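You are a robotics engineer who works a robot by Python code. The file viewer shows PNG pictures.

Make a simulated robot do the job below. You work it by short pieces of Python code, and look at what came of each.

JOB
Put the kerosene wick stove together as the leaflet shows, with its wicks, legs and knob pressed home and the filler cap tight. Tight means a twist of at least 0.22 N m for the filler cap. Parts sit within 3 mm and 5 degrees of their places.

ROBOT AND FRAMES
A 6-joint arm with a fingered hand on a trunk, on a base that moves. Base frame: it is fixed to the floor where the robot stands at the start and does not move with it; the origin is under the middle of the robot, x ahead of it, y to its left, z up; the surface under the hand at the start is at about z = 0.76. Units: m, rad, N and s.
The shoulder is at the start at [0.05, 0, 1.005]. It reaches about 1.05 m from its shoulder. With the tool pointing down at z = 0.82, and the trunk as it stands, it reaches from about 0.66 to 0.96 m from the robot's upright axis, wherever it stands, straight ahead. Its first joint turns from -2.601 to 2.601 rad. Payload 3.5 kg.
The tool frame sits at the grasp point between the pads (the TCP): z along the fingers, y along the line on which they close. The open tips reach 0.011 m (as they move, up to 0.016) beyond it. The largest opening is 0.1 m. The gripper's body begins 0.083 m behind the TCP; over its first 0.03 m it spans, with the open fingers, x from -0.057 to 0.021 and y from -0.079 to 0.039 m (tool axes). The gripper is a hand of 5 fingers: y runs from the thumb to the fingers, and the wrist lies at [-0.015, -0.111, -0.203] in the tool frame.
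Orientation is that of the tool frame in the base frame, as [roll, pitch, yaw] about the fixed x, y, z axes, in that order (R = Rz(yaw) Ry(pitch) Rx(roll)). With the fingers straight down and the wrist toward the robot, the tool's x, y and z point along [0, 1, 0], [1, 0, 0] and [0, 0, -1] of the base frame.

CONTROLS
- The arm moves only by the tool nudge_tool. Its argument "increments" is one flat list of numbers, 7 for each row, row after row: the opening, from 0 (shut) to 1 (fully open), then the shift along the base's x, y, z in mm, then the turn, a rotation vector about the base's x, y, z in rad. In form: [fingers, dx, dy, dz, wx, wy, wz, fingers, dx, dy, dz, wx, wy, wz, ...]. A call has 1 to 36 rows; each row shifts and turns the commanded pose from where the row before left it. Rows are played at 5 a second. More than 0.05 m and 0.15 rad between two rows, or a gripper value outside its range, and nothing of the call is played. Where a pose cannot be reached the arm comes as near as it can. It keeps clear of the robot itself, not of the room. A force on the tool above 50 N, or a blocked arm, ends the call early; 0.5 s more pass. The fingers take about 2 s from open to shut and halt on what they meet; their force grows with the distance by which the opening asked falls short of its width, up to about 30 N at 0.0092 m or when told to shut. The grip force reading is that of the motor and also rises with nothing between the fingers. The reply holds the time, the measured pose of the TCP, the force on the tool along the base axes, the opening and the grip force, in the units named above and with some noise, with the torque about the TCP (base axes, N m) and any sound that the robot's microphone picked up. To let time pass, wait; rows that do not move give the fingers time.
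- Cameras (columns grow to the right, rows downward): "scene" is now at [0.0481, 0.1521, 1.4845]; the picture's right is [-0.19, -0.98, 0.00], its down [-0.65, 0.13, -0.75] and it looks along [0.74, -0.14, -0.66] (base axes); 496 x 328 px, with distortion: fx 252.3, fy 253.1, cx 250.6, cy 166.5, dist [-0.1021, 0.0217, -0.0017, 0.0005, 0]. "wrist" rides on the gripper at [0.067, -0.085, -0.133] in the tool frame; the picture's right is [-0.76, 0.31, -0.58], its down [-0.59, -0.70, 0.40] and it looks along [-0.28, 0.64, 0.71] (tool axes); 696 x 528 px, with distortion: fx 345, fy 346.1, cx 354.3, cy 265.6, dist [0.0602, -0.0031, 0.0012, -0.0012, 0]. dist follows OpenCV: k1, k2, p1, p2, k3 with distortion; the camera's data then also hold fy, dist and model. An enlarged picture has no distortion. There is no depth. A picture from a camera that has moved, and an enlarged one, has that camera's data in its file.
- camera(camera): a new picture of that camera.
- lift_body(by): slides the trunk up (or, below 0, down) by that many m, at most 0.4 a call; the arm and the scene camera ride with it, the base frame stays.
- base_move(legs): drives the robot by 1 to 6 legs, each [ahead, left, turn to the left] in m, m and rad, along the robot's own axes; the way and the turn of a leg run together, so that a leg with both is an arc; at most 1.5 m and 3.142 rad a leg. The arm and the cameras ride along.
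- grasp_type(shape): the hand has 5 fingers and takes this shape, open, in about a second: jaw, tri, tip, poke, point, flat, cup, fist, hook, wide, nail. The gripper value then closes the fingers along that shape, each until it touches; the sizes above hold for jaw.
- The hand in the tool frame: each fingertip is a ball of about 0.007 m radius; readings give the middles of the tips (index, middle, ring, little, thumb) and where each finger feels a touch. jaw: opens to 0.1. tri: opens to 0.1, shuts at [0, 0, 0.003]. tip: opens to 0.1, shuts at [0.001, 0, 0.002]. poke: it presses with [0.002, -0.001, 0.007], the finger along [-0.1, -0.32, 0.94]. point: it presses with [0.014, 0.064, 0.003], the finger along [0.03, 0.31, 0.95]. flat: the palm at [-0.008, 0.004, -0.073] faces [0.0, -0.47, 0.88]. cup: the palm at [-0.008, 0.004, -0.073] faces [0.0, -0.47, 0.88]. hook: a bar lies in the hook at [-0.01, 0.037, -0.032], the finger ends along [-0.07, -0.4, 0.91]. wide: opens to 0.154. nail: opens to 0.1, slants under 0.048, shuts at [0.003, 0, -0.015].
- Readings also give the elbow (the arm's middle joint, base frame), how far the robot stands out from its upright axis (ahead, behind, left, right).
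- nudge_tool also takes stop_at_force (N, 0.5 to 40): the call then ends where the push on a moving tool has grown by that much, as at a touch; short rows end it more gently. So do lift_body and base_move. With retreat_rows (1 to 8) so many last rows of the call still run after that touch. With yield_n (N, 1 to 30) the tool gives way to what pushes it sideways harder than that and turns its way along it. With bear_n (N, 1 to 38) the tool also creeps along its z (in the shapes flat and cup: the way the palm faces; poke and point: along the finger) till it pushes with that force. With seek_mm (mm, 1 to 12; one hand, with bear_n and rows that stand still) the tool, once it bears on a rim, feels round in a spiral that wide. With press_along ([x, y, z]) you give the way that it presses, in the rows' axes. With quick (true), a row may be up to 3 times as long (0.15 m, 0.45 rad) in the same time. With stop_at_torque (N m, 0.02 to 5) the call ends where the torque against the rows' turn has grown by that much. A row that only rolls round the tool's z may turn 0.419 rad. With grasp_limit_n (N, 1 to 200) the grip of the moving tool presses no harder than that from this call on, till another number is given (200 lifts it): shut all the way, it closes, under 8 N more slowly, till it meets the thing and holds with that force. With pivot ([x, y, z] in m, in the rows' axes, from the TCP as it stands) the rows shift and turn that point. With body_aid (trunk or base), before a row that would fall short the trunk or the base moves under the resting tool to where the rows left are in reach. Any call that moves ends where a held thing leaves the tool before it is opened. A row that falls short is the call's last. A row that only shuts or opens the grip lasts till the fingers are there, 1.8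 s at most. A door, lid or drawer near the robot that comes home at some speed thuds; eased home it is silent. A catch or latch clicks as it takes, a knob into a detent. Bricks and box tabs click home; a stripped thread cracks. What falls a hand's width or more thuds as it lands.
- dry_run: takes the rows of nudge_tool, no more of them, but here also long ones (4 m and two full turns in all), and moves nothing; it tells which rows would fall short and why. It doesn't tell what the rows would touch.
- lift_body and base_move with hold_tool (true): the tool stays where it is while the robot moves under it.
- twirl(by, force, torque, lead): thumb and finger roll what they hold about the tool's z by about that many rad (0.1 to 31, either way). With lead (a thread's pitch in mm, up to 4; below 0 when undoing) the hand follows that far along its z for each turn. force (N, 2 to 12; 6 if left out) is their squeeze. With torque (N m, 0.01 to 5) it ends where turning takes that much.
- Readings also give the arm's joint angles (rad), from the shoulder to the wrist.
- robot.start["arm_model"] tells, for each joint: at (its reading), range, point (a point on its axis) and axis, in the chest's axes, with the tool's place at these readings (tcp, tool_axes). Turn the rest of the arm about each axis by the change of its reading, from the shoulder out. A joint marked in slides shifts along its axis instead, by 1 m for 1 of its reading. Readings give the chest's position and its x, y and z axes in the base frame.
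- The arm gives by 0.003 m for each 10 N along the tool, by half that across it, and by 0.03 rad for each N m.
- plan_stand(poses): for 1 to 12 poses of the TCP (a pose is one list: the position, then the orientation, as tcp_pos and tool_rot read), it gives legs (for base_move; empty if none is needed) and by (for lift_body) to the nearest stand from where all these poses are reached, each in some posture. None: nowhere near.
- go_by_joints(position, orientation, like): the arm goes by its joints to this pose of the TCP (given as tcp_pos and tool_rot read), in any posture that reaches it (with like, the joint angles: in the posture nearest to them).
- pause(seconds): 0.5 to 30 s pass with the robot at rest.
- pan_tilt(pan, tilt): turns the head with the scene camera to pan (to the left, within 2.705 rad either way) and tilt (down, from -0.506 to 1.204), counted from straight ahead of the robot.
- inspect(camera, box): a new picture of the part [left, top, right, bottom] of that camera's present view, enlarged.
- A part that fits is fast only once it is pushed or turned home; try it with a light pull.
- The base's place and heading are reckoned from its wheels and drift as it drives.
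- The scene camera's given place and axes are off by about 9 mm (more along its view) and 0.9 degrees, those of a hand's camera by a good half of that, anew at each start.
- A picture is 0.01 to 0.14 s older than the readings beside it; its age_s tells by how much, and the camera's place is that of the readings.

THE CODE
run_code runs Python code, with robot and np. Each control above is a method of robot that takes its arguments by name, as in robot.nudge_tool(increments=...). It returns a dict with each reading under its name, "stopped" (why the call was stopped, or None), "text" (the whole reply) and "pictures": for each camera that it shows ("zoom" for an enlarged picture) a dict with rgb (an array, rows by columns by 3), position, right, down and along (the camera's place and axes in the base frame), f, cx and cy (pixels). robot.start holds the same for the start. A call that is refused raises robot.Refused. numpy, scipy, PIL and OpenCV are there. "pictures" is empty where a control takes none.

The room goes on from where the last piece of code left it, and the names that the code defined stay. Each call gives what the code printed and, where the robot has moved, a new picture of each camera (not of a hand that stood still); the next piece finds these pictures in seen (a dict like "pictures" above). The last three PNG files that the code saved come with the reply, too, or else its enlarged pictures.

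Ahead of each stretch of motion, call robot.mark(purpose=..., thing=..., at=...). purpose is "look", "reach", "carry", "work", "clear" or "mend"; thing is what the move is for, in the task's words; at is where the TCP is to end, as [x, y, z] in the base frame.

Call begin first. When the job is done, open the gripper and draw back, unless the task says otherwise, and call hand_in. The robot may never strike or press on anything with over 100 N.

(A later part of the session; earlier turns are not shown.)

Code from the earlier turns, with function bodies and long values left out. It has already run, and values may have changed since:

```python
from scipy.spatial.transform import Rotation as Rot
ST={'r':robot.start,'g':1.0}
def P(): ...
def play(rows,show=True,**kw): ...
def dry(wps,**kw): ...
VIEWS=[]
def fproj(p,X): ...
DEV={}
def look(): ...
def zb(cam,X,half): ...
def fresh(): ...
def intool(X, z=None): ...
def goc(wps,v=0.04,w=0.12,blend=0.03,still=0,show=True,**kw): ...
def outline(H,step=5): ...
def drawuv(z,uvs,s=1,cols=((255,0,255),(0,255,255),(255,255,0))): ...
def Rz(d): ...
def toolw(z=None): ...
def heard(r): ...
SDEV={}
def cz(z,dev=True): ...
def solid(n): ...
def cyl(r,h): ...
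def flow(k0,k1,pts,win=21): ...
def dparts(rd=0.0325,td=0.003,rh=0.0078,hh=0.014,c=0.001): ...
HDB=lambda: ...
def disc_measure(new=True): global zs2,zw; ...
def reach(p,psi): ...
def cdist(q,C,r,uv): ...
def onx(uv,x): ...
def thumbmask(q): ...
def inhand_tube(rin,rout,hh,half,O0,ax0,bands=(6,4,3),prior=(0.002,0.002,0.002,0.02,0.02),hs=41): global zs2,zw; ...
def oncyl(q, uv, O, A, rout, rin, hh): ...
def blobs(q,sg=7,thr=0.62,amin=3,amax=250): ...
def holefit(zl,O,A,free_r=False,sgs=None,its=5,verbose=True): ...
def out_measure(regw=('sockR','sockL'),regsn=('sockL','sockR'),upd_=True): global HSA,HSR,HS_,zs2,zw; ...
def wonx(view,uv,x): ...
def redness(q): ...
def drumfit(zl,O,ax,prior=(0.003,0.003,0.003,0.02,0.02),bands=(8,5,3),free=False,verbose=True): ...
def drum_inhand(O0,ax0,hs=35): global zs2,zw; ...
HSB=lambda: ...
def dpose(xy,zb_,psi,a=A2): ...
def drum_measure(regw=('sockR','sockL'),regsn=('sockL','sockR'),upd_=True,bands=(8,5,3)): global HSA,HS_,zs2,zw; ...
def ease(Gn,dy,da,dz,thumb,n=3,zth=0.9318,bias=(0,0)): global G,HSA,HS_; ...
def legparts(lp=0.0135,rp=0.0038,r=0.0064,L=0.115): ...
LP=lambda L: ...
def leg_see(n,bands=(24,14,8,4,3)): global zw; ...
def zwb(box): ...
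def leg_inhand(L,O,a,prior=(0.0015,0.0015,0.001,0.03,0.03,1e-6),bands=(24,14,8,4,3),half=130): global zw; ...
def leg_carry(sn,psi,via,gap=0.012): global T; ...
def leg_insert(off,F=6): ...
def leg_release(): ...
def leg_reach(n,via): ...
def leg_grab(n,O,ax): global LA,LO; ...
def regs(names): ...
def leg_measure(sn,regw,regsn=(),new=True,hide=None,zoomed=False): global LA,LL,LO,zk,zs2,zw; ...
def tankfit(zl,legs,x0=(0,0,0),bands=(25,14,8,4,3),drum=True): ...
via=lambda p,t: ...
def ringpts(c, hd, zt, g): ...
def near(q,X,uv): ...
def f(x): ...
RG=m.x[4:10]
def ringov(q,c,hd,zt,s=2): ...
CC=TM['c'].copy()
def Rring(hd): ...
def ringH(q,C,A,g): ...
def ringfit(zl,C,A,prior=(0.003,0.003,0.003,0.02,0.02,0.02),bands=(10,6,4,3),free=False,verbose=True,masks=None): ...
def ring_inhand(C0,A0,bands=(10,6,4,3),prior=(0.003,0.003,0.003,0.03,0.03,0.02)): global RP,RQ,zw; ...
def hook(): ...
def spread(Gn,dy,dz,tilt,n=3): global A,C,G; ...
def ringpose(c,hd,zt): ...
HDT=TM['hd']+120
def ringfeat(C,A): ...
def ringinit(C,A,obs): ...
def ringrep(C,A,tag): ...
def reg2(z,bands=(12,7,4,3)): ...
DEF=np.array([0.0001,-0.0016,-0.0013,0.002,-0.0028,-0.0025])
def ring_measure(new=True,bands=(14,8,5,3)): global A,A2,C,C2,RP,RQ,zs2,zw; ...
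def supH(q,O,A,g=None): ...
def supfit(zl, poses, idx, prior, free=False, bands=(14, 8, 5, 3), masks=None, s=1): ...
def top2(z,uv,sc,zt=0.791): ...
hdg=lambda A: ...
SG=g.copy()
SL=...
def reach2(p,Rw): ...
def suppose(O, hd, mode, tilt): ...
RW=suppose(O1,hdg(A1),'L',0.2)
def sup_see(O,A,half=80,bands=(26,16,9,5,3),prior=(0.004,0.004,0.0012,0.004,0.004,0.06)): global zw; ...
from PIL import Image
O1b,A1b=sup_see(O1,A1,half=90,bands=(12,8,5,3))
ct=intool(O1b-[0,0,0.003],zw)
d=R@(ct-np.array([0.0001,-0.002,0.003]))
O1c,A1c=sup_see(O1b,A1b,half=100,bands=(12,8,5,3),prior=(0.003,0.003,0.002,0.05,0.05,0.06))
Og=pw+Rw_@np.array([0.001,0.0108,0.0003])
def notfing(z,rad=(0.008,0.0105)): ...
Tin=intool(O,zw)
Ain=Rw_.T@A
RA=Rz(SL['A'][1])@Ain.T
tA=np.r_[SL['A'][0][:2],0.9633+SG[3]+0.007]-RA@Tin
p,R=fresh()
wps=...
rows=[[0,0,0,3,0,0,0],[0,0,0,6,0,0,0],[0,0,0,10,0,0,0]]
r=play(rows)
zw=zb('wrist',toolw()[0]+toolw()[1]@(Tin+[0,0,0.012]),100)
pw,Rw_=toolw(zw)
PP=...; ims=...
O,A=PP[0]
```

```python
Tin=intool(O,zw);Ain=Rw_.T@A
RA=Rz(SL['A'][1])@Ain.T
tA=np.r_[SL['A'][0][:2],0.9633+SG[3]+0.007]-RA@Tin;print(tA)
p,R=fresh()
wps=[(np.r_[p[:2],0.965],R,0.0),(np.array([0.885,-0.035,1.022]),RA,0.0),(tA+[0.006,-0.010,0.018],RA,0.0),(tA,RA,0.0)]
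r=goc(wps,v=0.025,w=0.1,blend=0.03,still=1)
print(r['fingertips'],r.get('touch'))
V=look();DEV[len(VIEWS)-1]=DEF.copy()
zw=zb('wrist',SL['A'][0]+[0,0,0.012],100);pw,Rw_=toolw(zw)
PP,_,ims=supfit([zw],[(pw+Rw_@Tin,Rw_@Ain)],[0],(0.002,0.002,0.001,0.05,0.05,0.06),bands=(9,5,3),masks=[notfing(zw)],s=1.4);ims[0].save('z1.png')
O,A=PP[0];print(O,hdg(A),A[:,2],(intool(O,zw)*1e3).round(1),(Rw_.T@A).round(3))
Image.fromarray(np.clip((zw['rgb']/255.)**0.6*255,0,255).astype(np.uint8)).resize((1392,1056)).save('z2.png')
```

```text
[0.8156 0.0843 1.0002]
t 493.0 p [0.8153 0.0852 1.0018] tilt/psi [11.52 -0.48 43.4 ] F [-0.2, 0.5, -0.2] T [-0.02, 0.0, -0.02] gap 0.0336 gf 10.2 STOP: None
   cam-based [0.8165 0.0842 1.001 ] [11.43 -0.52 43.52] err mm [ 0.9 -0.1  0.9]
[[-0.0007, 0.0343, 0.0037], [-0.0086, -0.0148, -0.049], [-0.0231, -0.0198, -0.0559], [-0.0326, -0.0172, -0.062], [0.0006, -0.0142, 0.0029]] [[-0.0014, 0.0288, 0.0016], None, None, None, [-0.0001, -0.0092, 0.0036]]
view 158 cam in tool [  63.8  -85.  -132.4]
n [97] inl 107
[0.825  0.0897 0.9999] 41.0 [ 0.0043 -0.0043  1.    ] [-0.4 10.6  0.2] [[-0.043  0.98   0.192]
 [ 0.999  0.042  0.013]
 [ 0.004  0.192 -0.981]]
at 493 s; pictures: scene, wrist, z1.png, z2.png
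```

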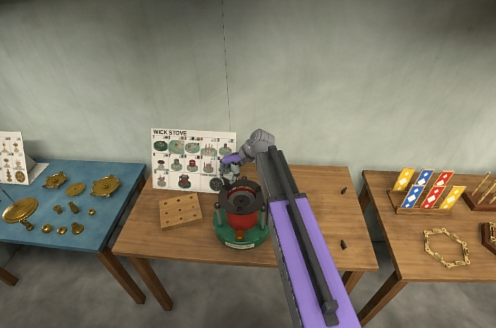

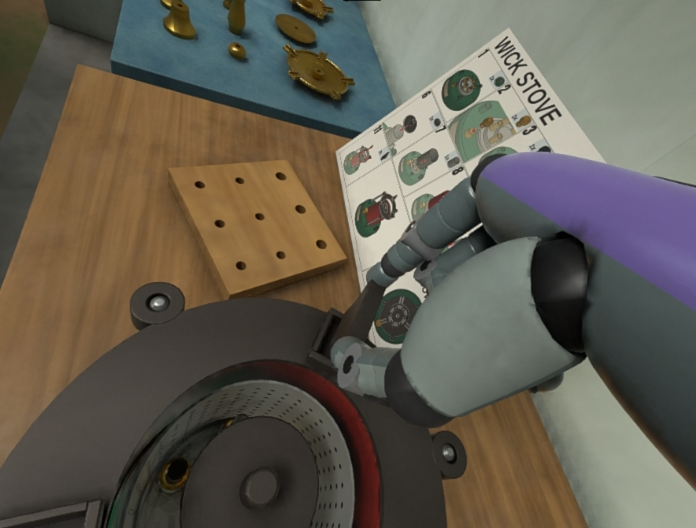

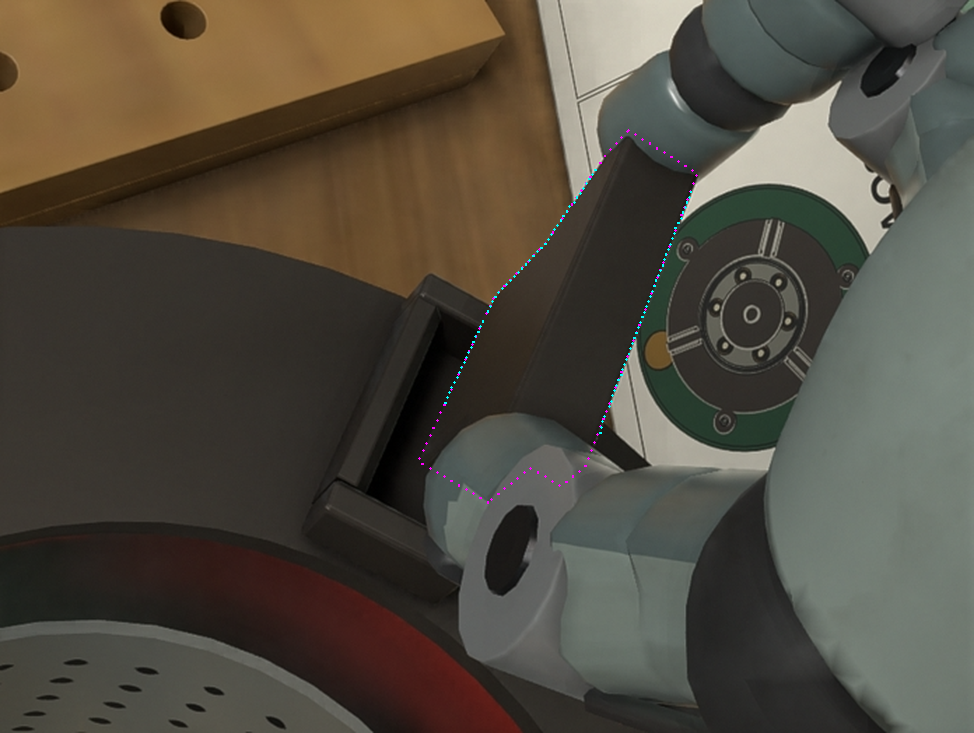

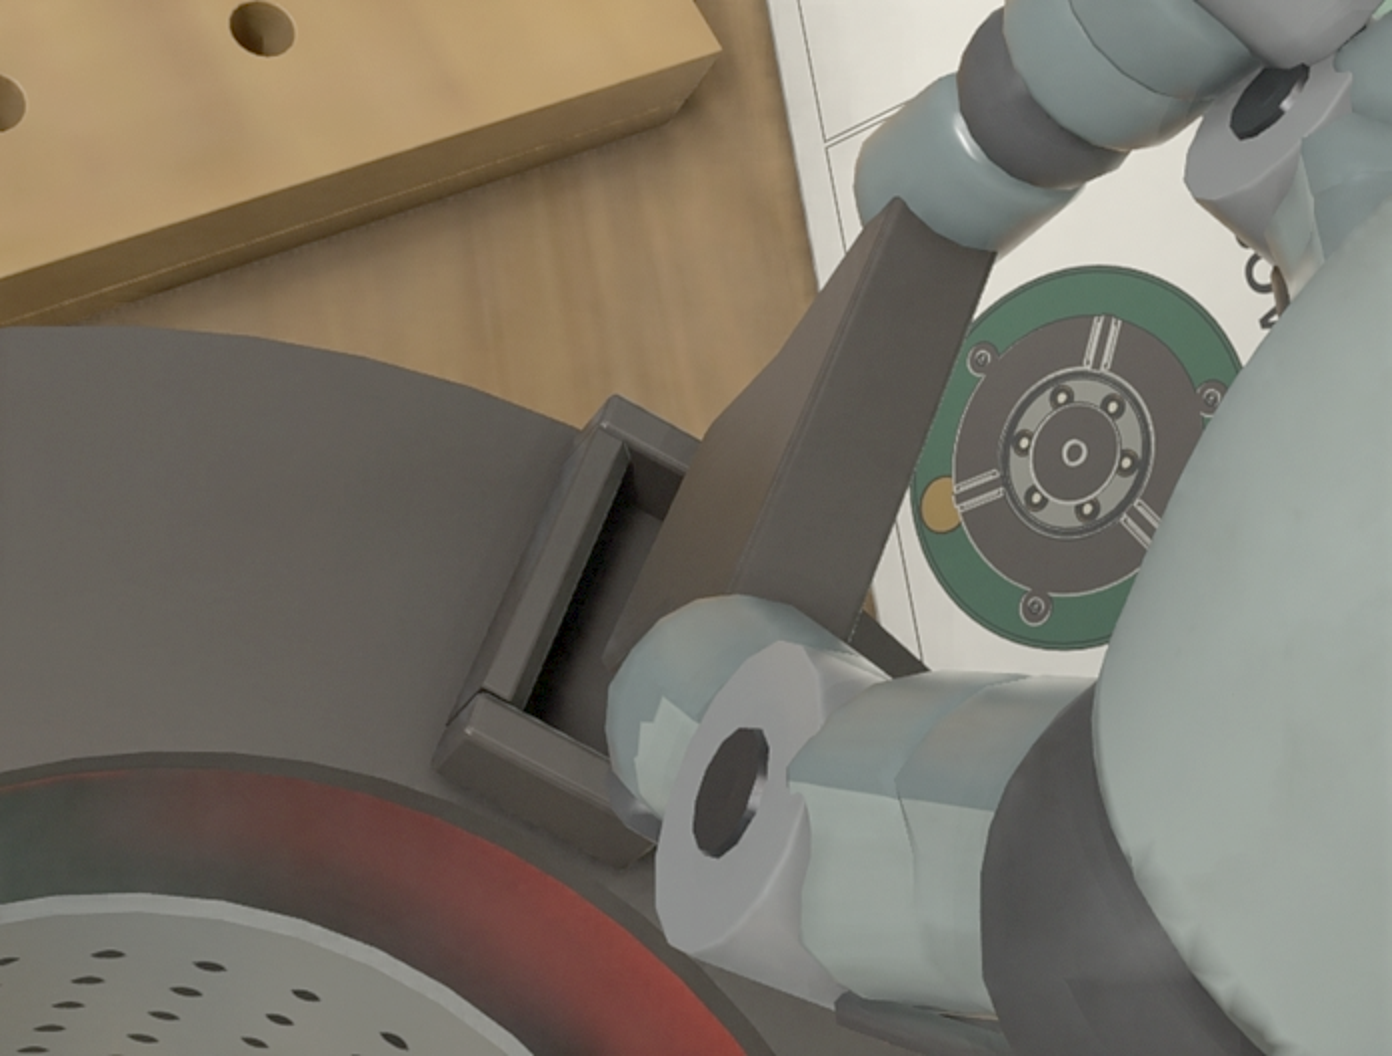

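```python
zf=robot.inspect(camera='wrist',box=[0,130,524,528])['pictures']['zoom'];zf['cam']='wrist';zf['pose']=len(VIEWS)-1
C0=np.r_[CC[:2],0.9545]
Cr,Ar,ims=ringfit([zf],C0,Rring(HDT),prior=(0.003,0.003,0.002,0.01,0.01,0.02),bands=(12,8,5,3))
ims[0].save('z1.png');ringrep(Cr,Ar,'wrist')
def slotpts(C,A,k,inner=(0.024,0.010)):
    a=np.radians(60+120*k);u=A@[np.cos(a),np.sin(a),0];v=A@[-np.sin(a),np.cos(a),0];up=A[:,2];c=C+u*(RG[2]+RG[3])/2+up*RG[5]
    def rect(l,w,h):
        cs=[c+u*s*l/2+v*t*w/2+up*h for s,t in ((1,1),(1,-1),(-1,-1),(-1,1),(1,1))]
        return np.vstack([np.linspace(a_,b_,14) for a_,b_ in zip(cs[:-1],cs[1:])])
    return c,u,np.vstack([rect(RG[3]-RG[2],2*RG[4],0),rect(RG[3]-RG[2],2*RG[4],-RG[5])]),rect(*inner,0)
c,u,po,pi_=slotpts(Cr,Ar,2);print(c,np.degrees(np.arctan2(u[1],u[0])),RG)
zs=zb('wrist',SL['A'][0]+[0,0,0.003],58);q=cz(zs);q['rgb']=np.clip((zs['rgb']/255.)**0.55*255,0,255).astype(np.uint8)
drawuv(q,[fproj(q,po),fproj(q,pi_)],s=2).save('z2.png')
```

```text
n [[140, 8, 61, 47]] inl 222 
wrist centre [-0.3 -1.3  0.5] up [ 0.003  -0.0129  0.9999] yaw err -0.04
     sockL eye foot - pin top [ -0.3  -1.1 -11.8]
     sockR eye foot - pin top [ -0.4  -1.1 -13.8]
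     sockF eye foot - pin top [ -0.4  -1.2 -13.8]
[0.8228 0.0901 0.9642] 43.405608945029506 [0.0903 0.0558 0.0575 0.0886 0.0087 0.0088]
at 493 s; pictures: z1.png, z2.png
```

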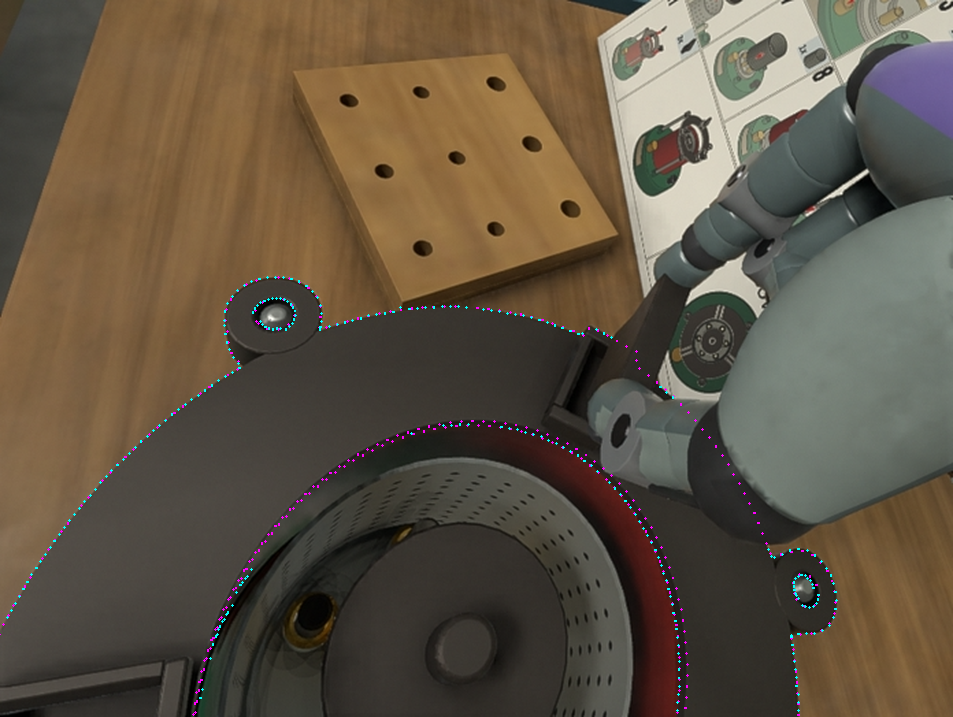

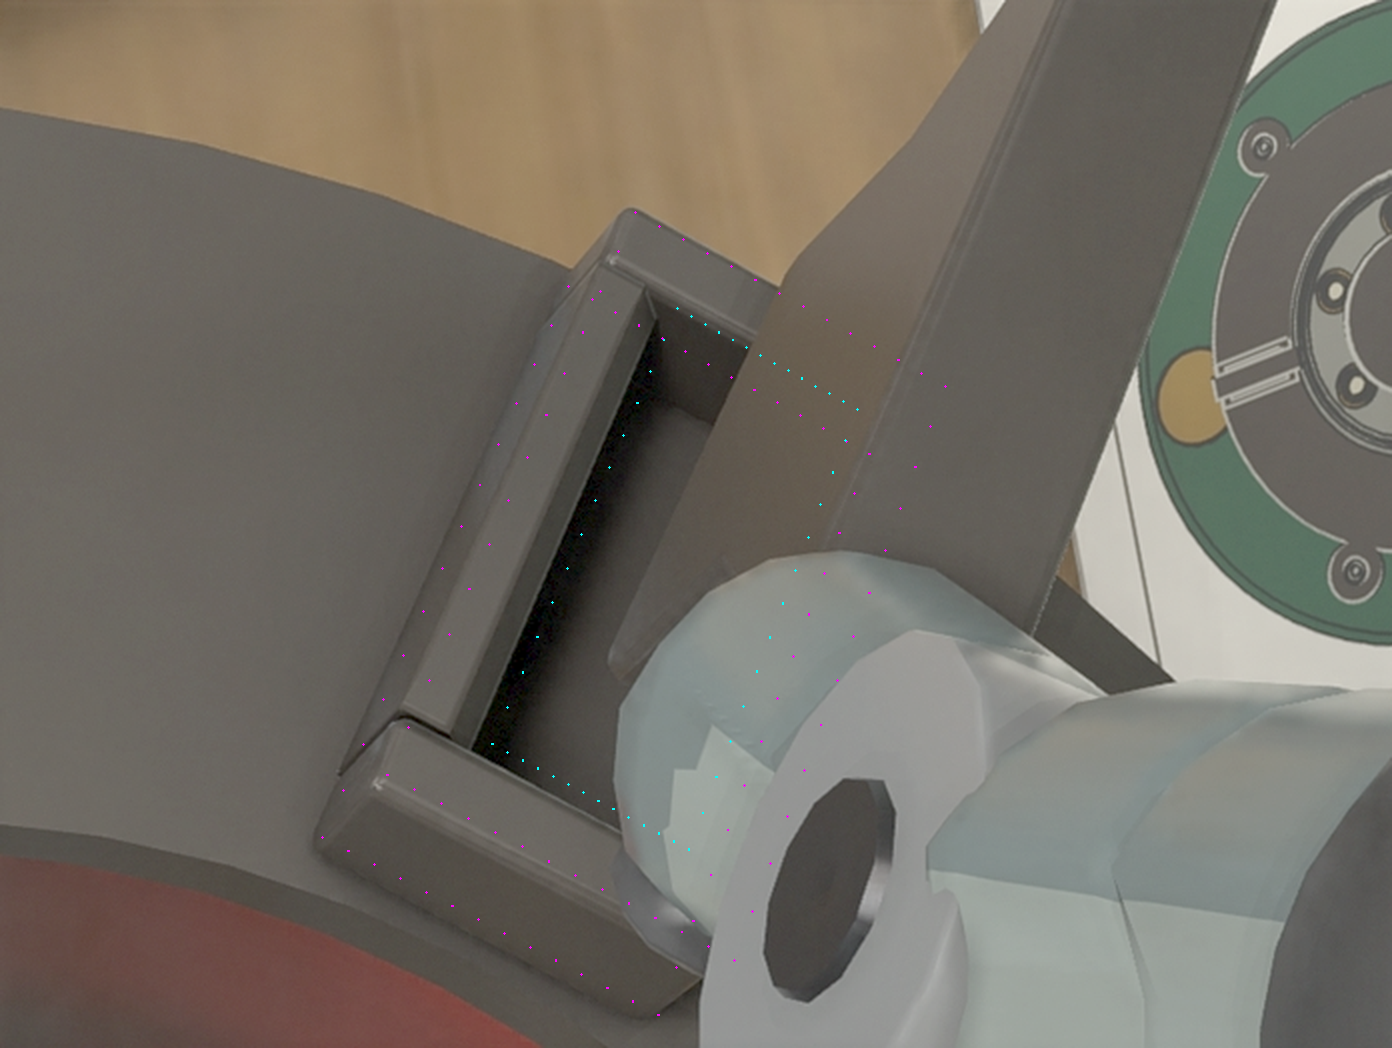

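```python
regs([])
zc=zb('scene',SL['A'][0]+[0,0,0.012],22);q=cz(zc);q['rgb']=np.clip((zc['rgb']/255.)**0.6*255,0,255).astype(np.uint8)
dsw=np.array([0.0003,0.0013,0])
c2,u2,po2,pi2=slotpts(C0,Rring(HDT),2)
drawuv(q,[np.vstack([fproj(q,po2)]),outline(supH(q,O+dsw,A),8)],s=2.6).save('z1.png')
foot=O-A[:,2]*SG[3];v=np.cross(Ar[:,2],u);print('foot-slot (radial, tangential, up) mm',np.array([(foot-c)@u,(foot-c)@v,(foot-c)@Ar[:,2]])*1e3)
```

```text
scene reg: default
foot-slot (radial, tangential, up) mm [ 1.3948 -1.5938  6.0108]
at 493 s; pictures: z1.png
```

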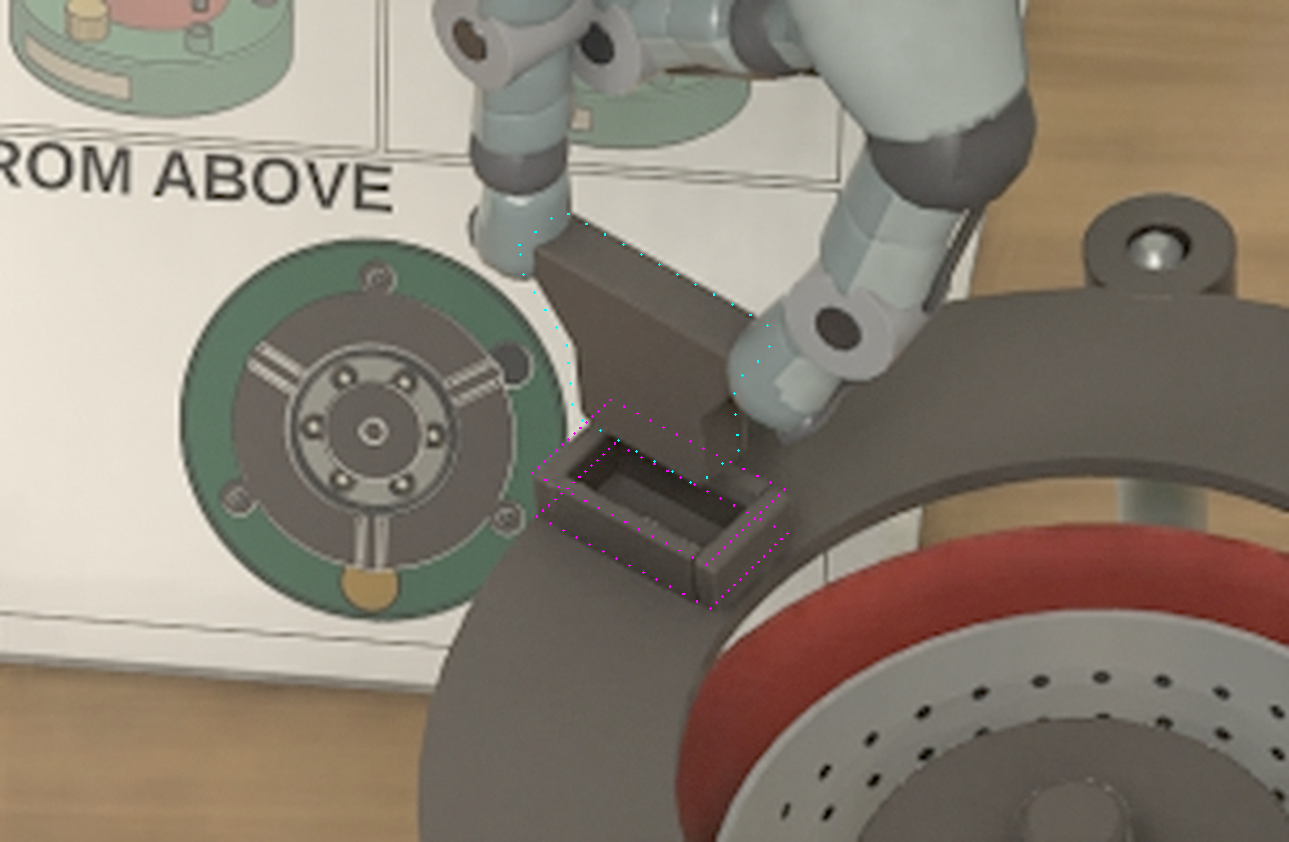

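```python
def scenefing(z):
    q=cz(z);pw,Rw_=toolw();ft=np.array(ST['r']['fingertips']);C=[];Rr=[]
    for k,ra in zip((0,4),(0.008,0.0105)):
        c=pw+Rw_@ft[k];C.append(fproj(q,c[None])[0]);Rr.append(ra*q['f']/((c-q['position'])@q['along']))
    return lambda e:np.all([np.linalg.norm(e-c,axis=1)>r_ for c,r_ in zip(C,Rr)],0)
def gam(z,g=0.6):
    z2=dict(z);z2['rgb']=np.clip((z['rgb']/255.)**g*255,0,255).astype(np.uint8);return z2
k=len(VIEWS)-1
DEV[k][:3]+=(c2-c)+0.0003*cz(zs)['right']
SDEV[k]=SDEV[k]-0.00035*cz(zc)['right'];SOFF=SDEV[k].copy()
pw,Rw_=toolw(zw)
PP,_,ims=supfit([gam(zw),gam(zc)],[(O+(c2-c),A)],[0,0],(0.002,0.002,0.002,0.03,0.03,0.06),bands=(7,5,3),masks=[notfing(zw),scenefing(zc)],s=1.4)
ims[0].save('z1.png')
O,A=PP[0];print(O,hdg(A),A[:,2],(intool(O,zw)*1e3).round(1))
q=cz(gam(zc));drawuv(q,[np.vstack([fproj(q,po2)]),outline(supH(q,O,A),8)],s=2.6).save('z2.png')
def rel(O,A,k):
    c2,u2,_,_=slotpts(C0,Rring(HDT),k);foot=O-A[:,2]*SG[3];v=np.cross([0,0,1],u2)
    print('foot-slot (radial, tang, up) mm',(np.array([(foot-c2)@u2,(foot-c2)@v,(foot-c2)[2]])*1e3).round(2),'yaw',round((hdg(A)-np.degrees(np.arctan2(u2[1],u2[0]))+90)%180-90,1),'lean(radial,tang) deg',np.degrees([A[:,2]@u2,A[:,2]@v]).round(1))
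rel(O,A,2)
```

```text
n [94, 50] inl 150
[0.8242 0.0905 1.0005] 41.0 [-0.0034 -0.005   1.    ] [ 0.4  9.3 -1.1]
foot-slot (radial, tang, up) mm [ 0.25 -1.58  7.6 ] yaw -2.4 lean(radial,tang) deg [-0.3 -0.1]
at 493 s; pictures: z1.png, z2.png
```

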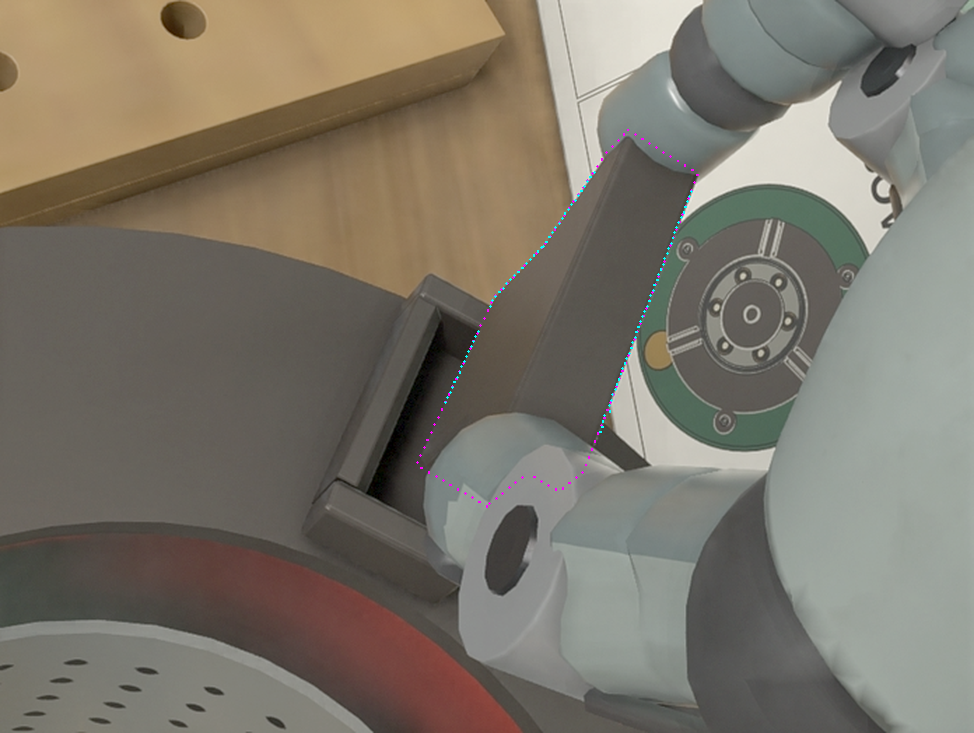

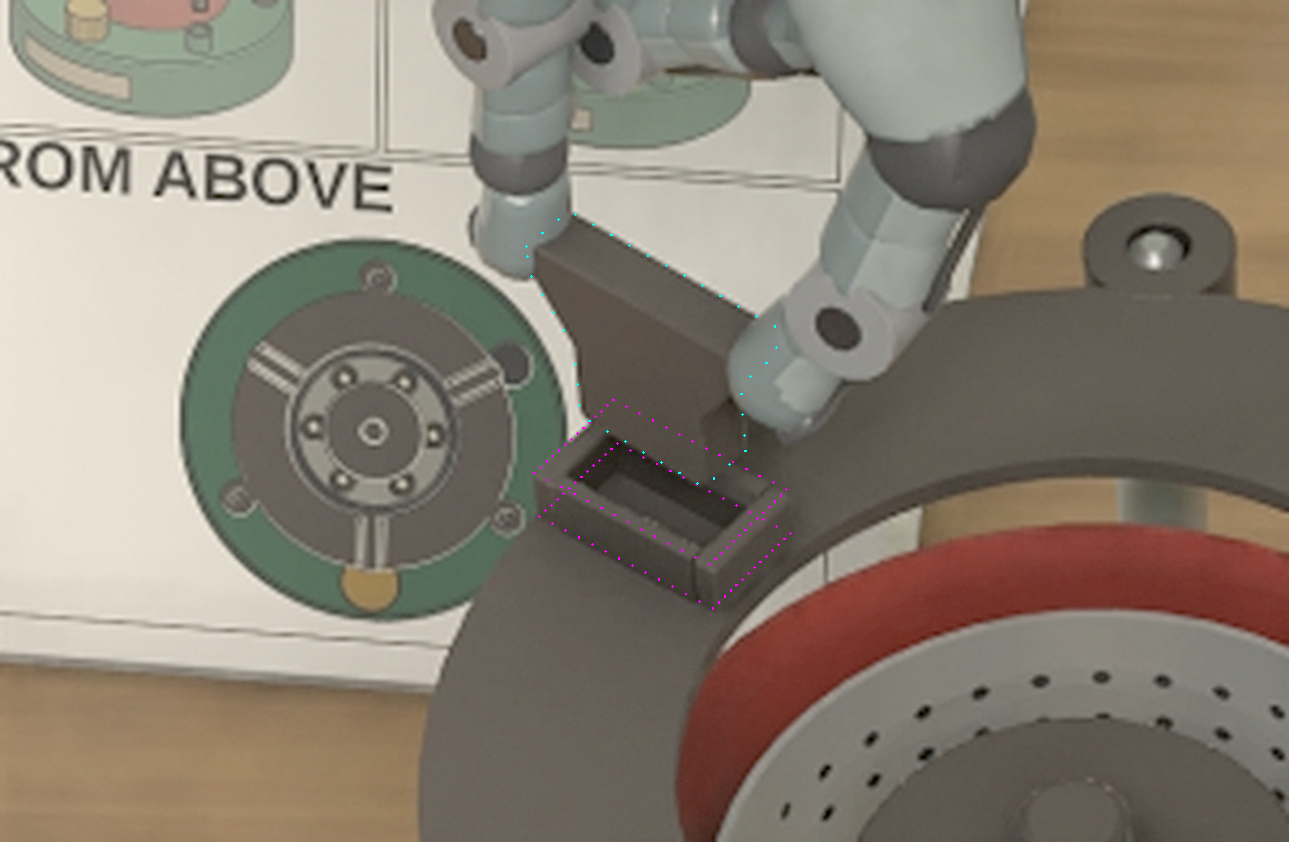

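```python
v2=np.cross([0,0,1],u2)
d=-0.0007*u2+0.0016*v2-np.array([0,0,0.005])
pw,Rw_=toolw(zw);piv=O-pw;w=np.radians(2.4)
dd=d+piv-Rz(2.4)@piv
Tin=(intool(O,zw)+np.array([-0.0004,0.0106,0.0002]))/2;Ain=Rw_.T@A
rows=[[0,*(dd*1e3*f),0,0,w*f] for f in (0.4,0.4,0.2)]+[[0,0,0,0,0,0,0]]
r=play(rows,stop_at_force=4)
print(r['fingertips'],r.get('touch'))
def slot_see(k,Tin,Ain,wbox=[0,130,524,528],scene=True,woff=0.0003,bands=(9,5,3)):
    global zw,zc,zf,zs,Cr,Ar
    V=look();kk=len(VIEWS)-1;DEV[kk]=DEF.copy();SDEV[kk]=SOFF.copy()
    c2,u2,po2,pi2=slotpts(C0,Rring(HDT),k)
    zf=robot.inspect(camera='wrist',box=wbox)['pictures']['zoom'];zf['cam']='wrist';zf['pose']=kk
    Cr,Ar,ims=ringfit([zf],C0,Rring(HDT),prior=(0.003,0.003,0.002,0.01,0.01,0.02),bands=(12,8,5,3));ims[0].save('z0.png')
    c,u,_,_=slotpts(Cr,Ar,k);print('slot by wrist - nominal',((c-c2)*1e3).round(1),Ar[:,2].round(3))
    zw=zb('wrist',c2+[0,0,0.010],100);DEV[kk][:3]+=(c2-c)+woff*cz(zw)['right'];pw,Rw_=toolw(zw)
    PP,_,ims=supfit([gam(zw)],[(pw+Rw_@Tin,Rw_@Ain)],[0],(0.0015,0.0015,0.001,0.03,0.03,0.06),bands=bands,masks=[notfing(zw)],s=1.4)
    O,A=PP[0];print('wrist only',(intool(O,zw)*1e3).round(1),end=' ');rel(O,A,k)
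    if scene:
        zc=zb('scene',c2+[0,0,0.012],22)
        PP,_,ims=supfit([gam(zw),gam(zc)],[(O,A)],[0,0],(0.002,0.002,0.002,0.03,0.03,0.06),bands=(7,5,3),masks=[notfing(zw),scenefing(zc)],s=1.4)
        O,A=PP[0];print('joint',(intool(O,zw)*1e3).round(1),end=' ');rel(O,A,k)
        q=cz(gam(zc));drawuv(q,[fproj(q,po2),outline(supH(q,O,A),8)],s=2.2).save('z2.png')
    q=cz(gam(zw,0.55));drawuv(q,[fproj(q,po2),outline(supH(q,O,A),8),fproj(q,pi2)],s=1.8).save('z1.png')
    return O,A
O,A=slot_see(2,Tin,Ain)
```

```text
t 494.1 p [0.8143 0.0842 0.9957] tilt/psi [11.57 -0.43 45.76] F [-1.1, 0.0, -0.5] T [0.01, 0.01, 0.04] gap 0.0371 gf 10.2 STOP: None
[[-0.0001, 0.0343, 0.0039], [-0.0086, -0.0148, -0.049], [-0.0231, -0.0198, -0.0559], [-0.0326, -0.0172, -0.062], [0.0001, -0.0141, 0.0033]] [[-0.0003, 0.0293, 0.0018], None, None, None, [0.0004, -0.0076, 0.0028]]
view 159 cam in tool [  64.8  -85.  -133.8]
n [[148, 0, 52, 48]] inl 221 
slot by wrist - nominal [ 0.  -1.7  0.6] [ 0.002 -0.013  1.   ]
n [98] inl 107
wrist only [-0.2  9.9 -0.4] foot-slot (radial, tang, up) mm [-0.85 -0.82  2.49] yaw 2.2 lean(radial,tang) deg [-0.  0.]
n [96, 54] inl 158
joint [ 0.   9.6 -0.7] foot-slot (radial, tang, up) mm [-1.16 -0.76  2.82] yaw 2.3 lean(radial,tang) deg [-0.   0.1]
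at 494 s; pictures: scene, wrist, z0.png, z2.png, z1.png
```

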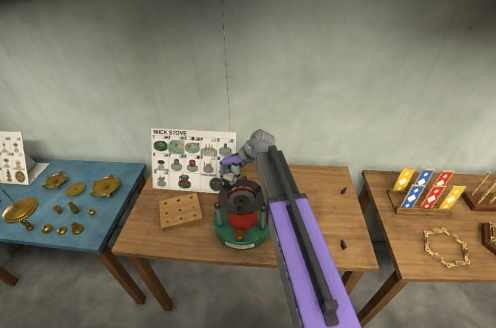

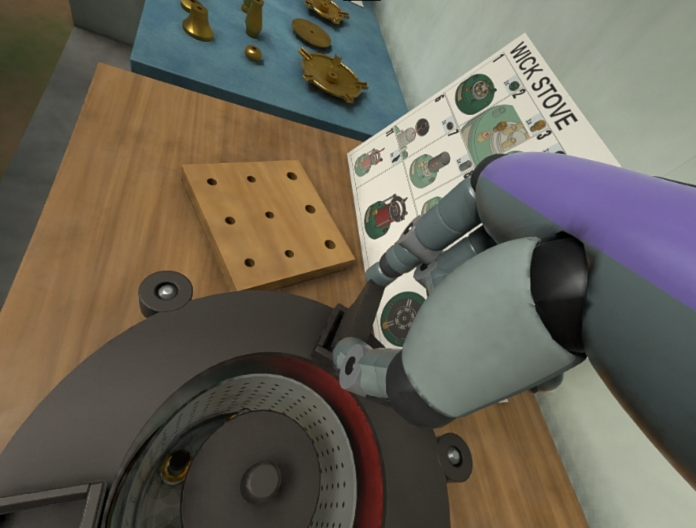

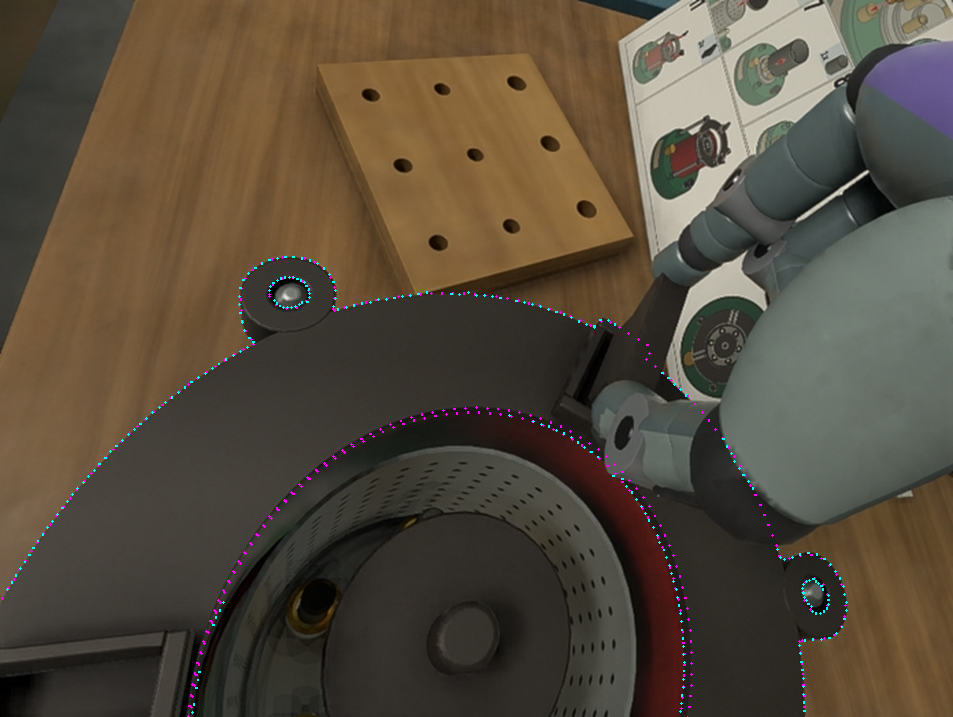

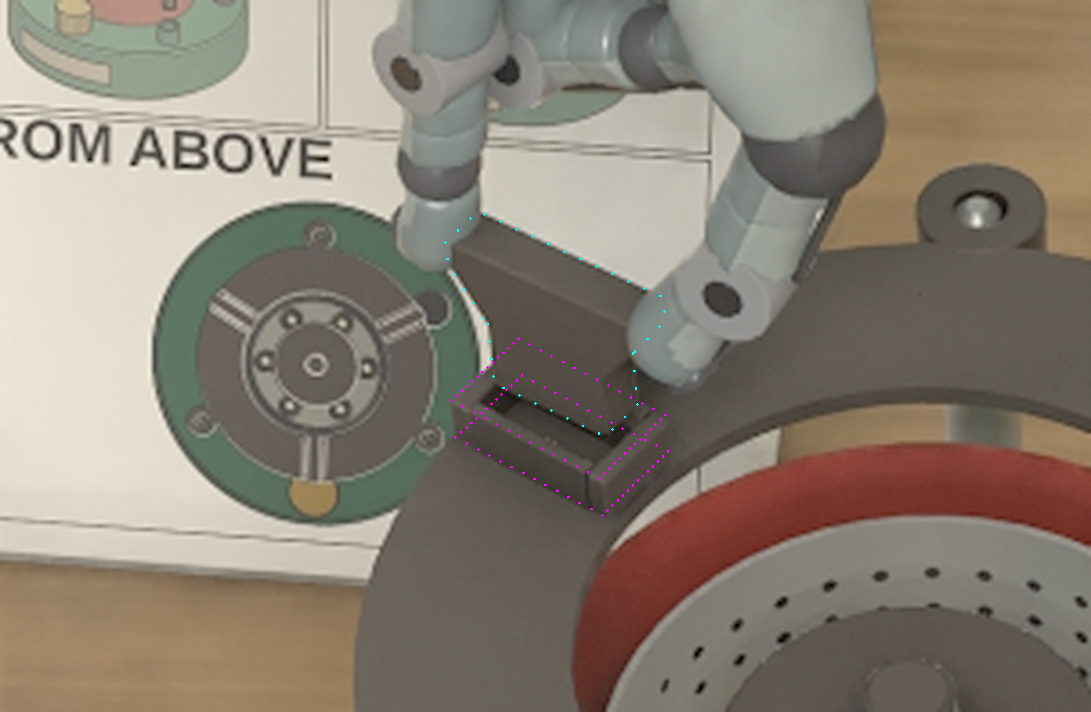

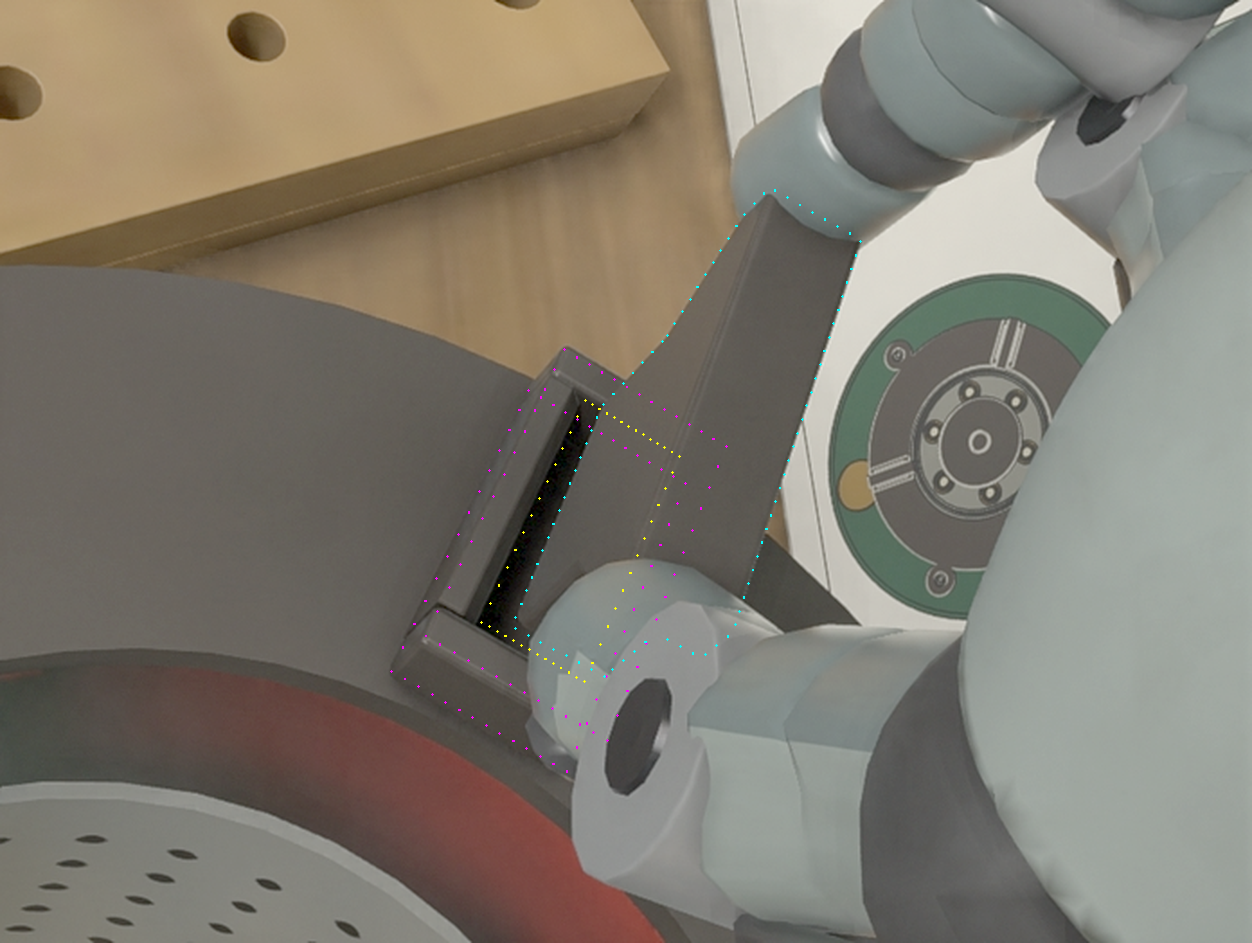

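```python
pw,Rw_=toolw(zw);piv=O-pw;Tin=intool(O,zw);Ain=Rw_.T@A
d=0.0008*u2+0.0007*v2;w=-1.5
dd=d+piv-Rz(w)@piv
robot.mark(purpose='carry',thing='pan support',at=[float(x) for x in P()+dd-[0,0,0.0115]])
rows=[[0,*(dd*1e3*0.7+[0,0,-0.5]),0,0,np.radians(w)*0.7],[0,*(dd*1e3*0.3+[0,0,-1]),0,0,np.radians(w)*0.3]]+[[0,0,0,-1.2,0,0,0]]*3+[[0,0,0,-1.8,0,0,0]]*3+[[0,0,0,-1.2,0,0,0]]*2
r=play(rows,stop_at_force=2.5)
print(r['fingertips'],r.get('touch'),heard(r))
O,A=slot_see(2,Tin,Ain)
```

```text
t 496.9 p [0.8145 0.0855 0.9856] tilt/psi [11.57 -0.37 44.34] F [-0.8, 0.5, 0.4] T [-0.03, -0.04, 0.0] gap 0.0371 gf 10.4 STOP: stopped in row 10: the force on the tool changed by as much as was asked; the commanded pose now lies on the row's line, as far along as the tool got
[[-0.0001, 0.0343, 0.0039], [-0.0086, -0.0148, -0.049], [-0.0231, -0.0198, -0.0559], [-0.0326, -0.0172, -0.062], [-0.0022, -0.0143, 0.0029]] [[0.0002, 0.0301, 0.002], None, None, None, [-0.0009, -0.0084, 0.0033]] []
view 160 cam in tool [  66.5  -85.  -132. ]
n [[151, 8, 51, 46]] inl 196 
slot by wrist - nominal [-1.2 -1.1  0.8] [ 0.021 -0.015  1.   ]
n [103] inl 106
wrist only [-0.1  9.6 -0.8] foot-slot (radial, tang, up) mm [-0.63  0.92 -9.06] yaw 0.8 lean(radial,tang) deg [ 1.1 -0.6]
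n [103, 47] inl 141
joint [ 0.6  9.1 -2.1] foot-slot (radial, tang, up) mm [-1.64  1.18 -7.65] yaw 0.4 lean(radial,tang) deg [ 2.  -0.2]
at 497 s; pictures: scene, wrist, z0.png, z2.png, z1.png
```

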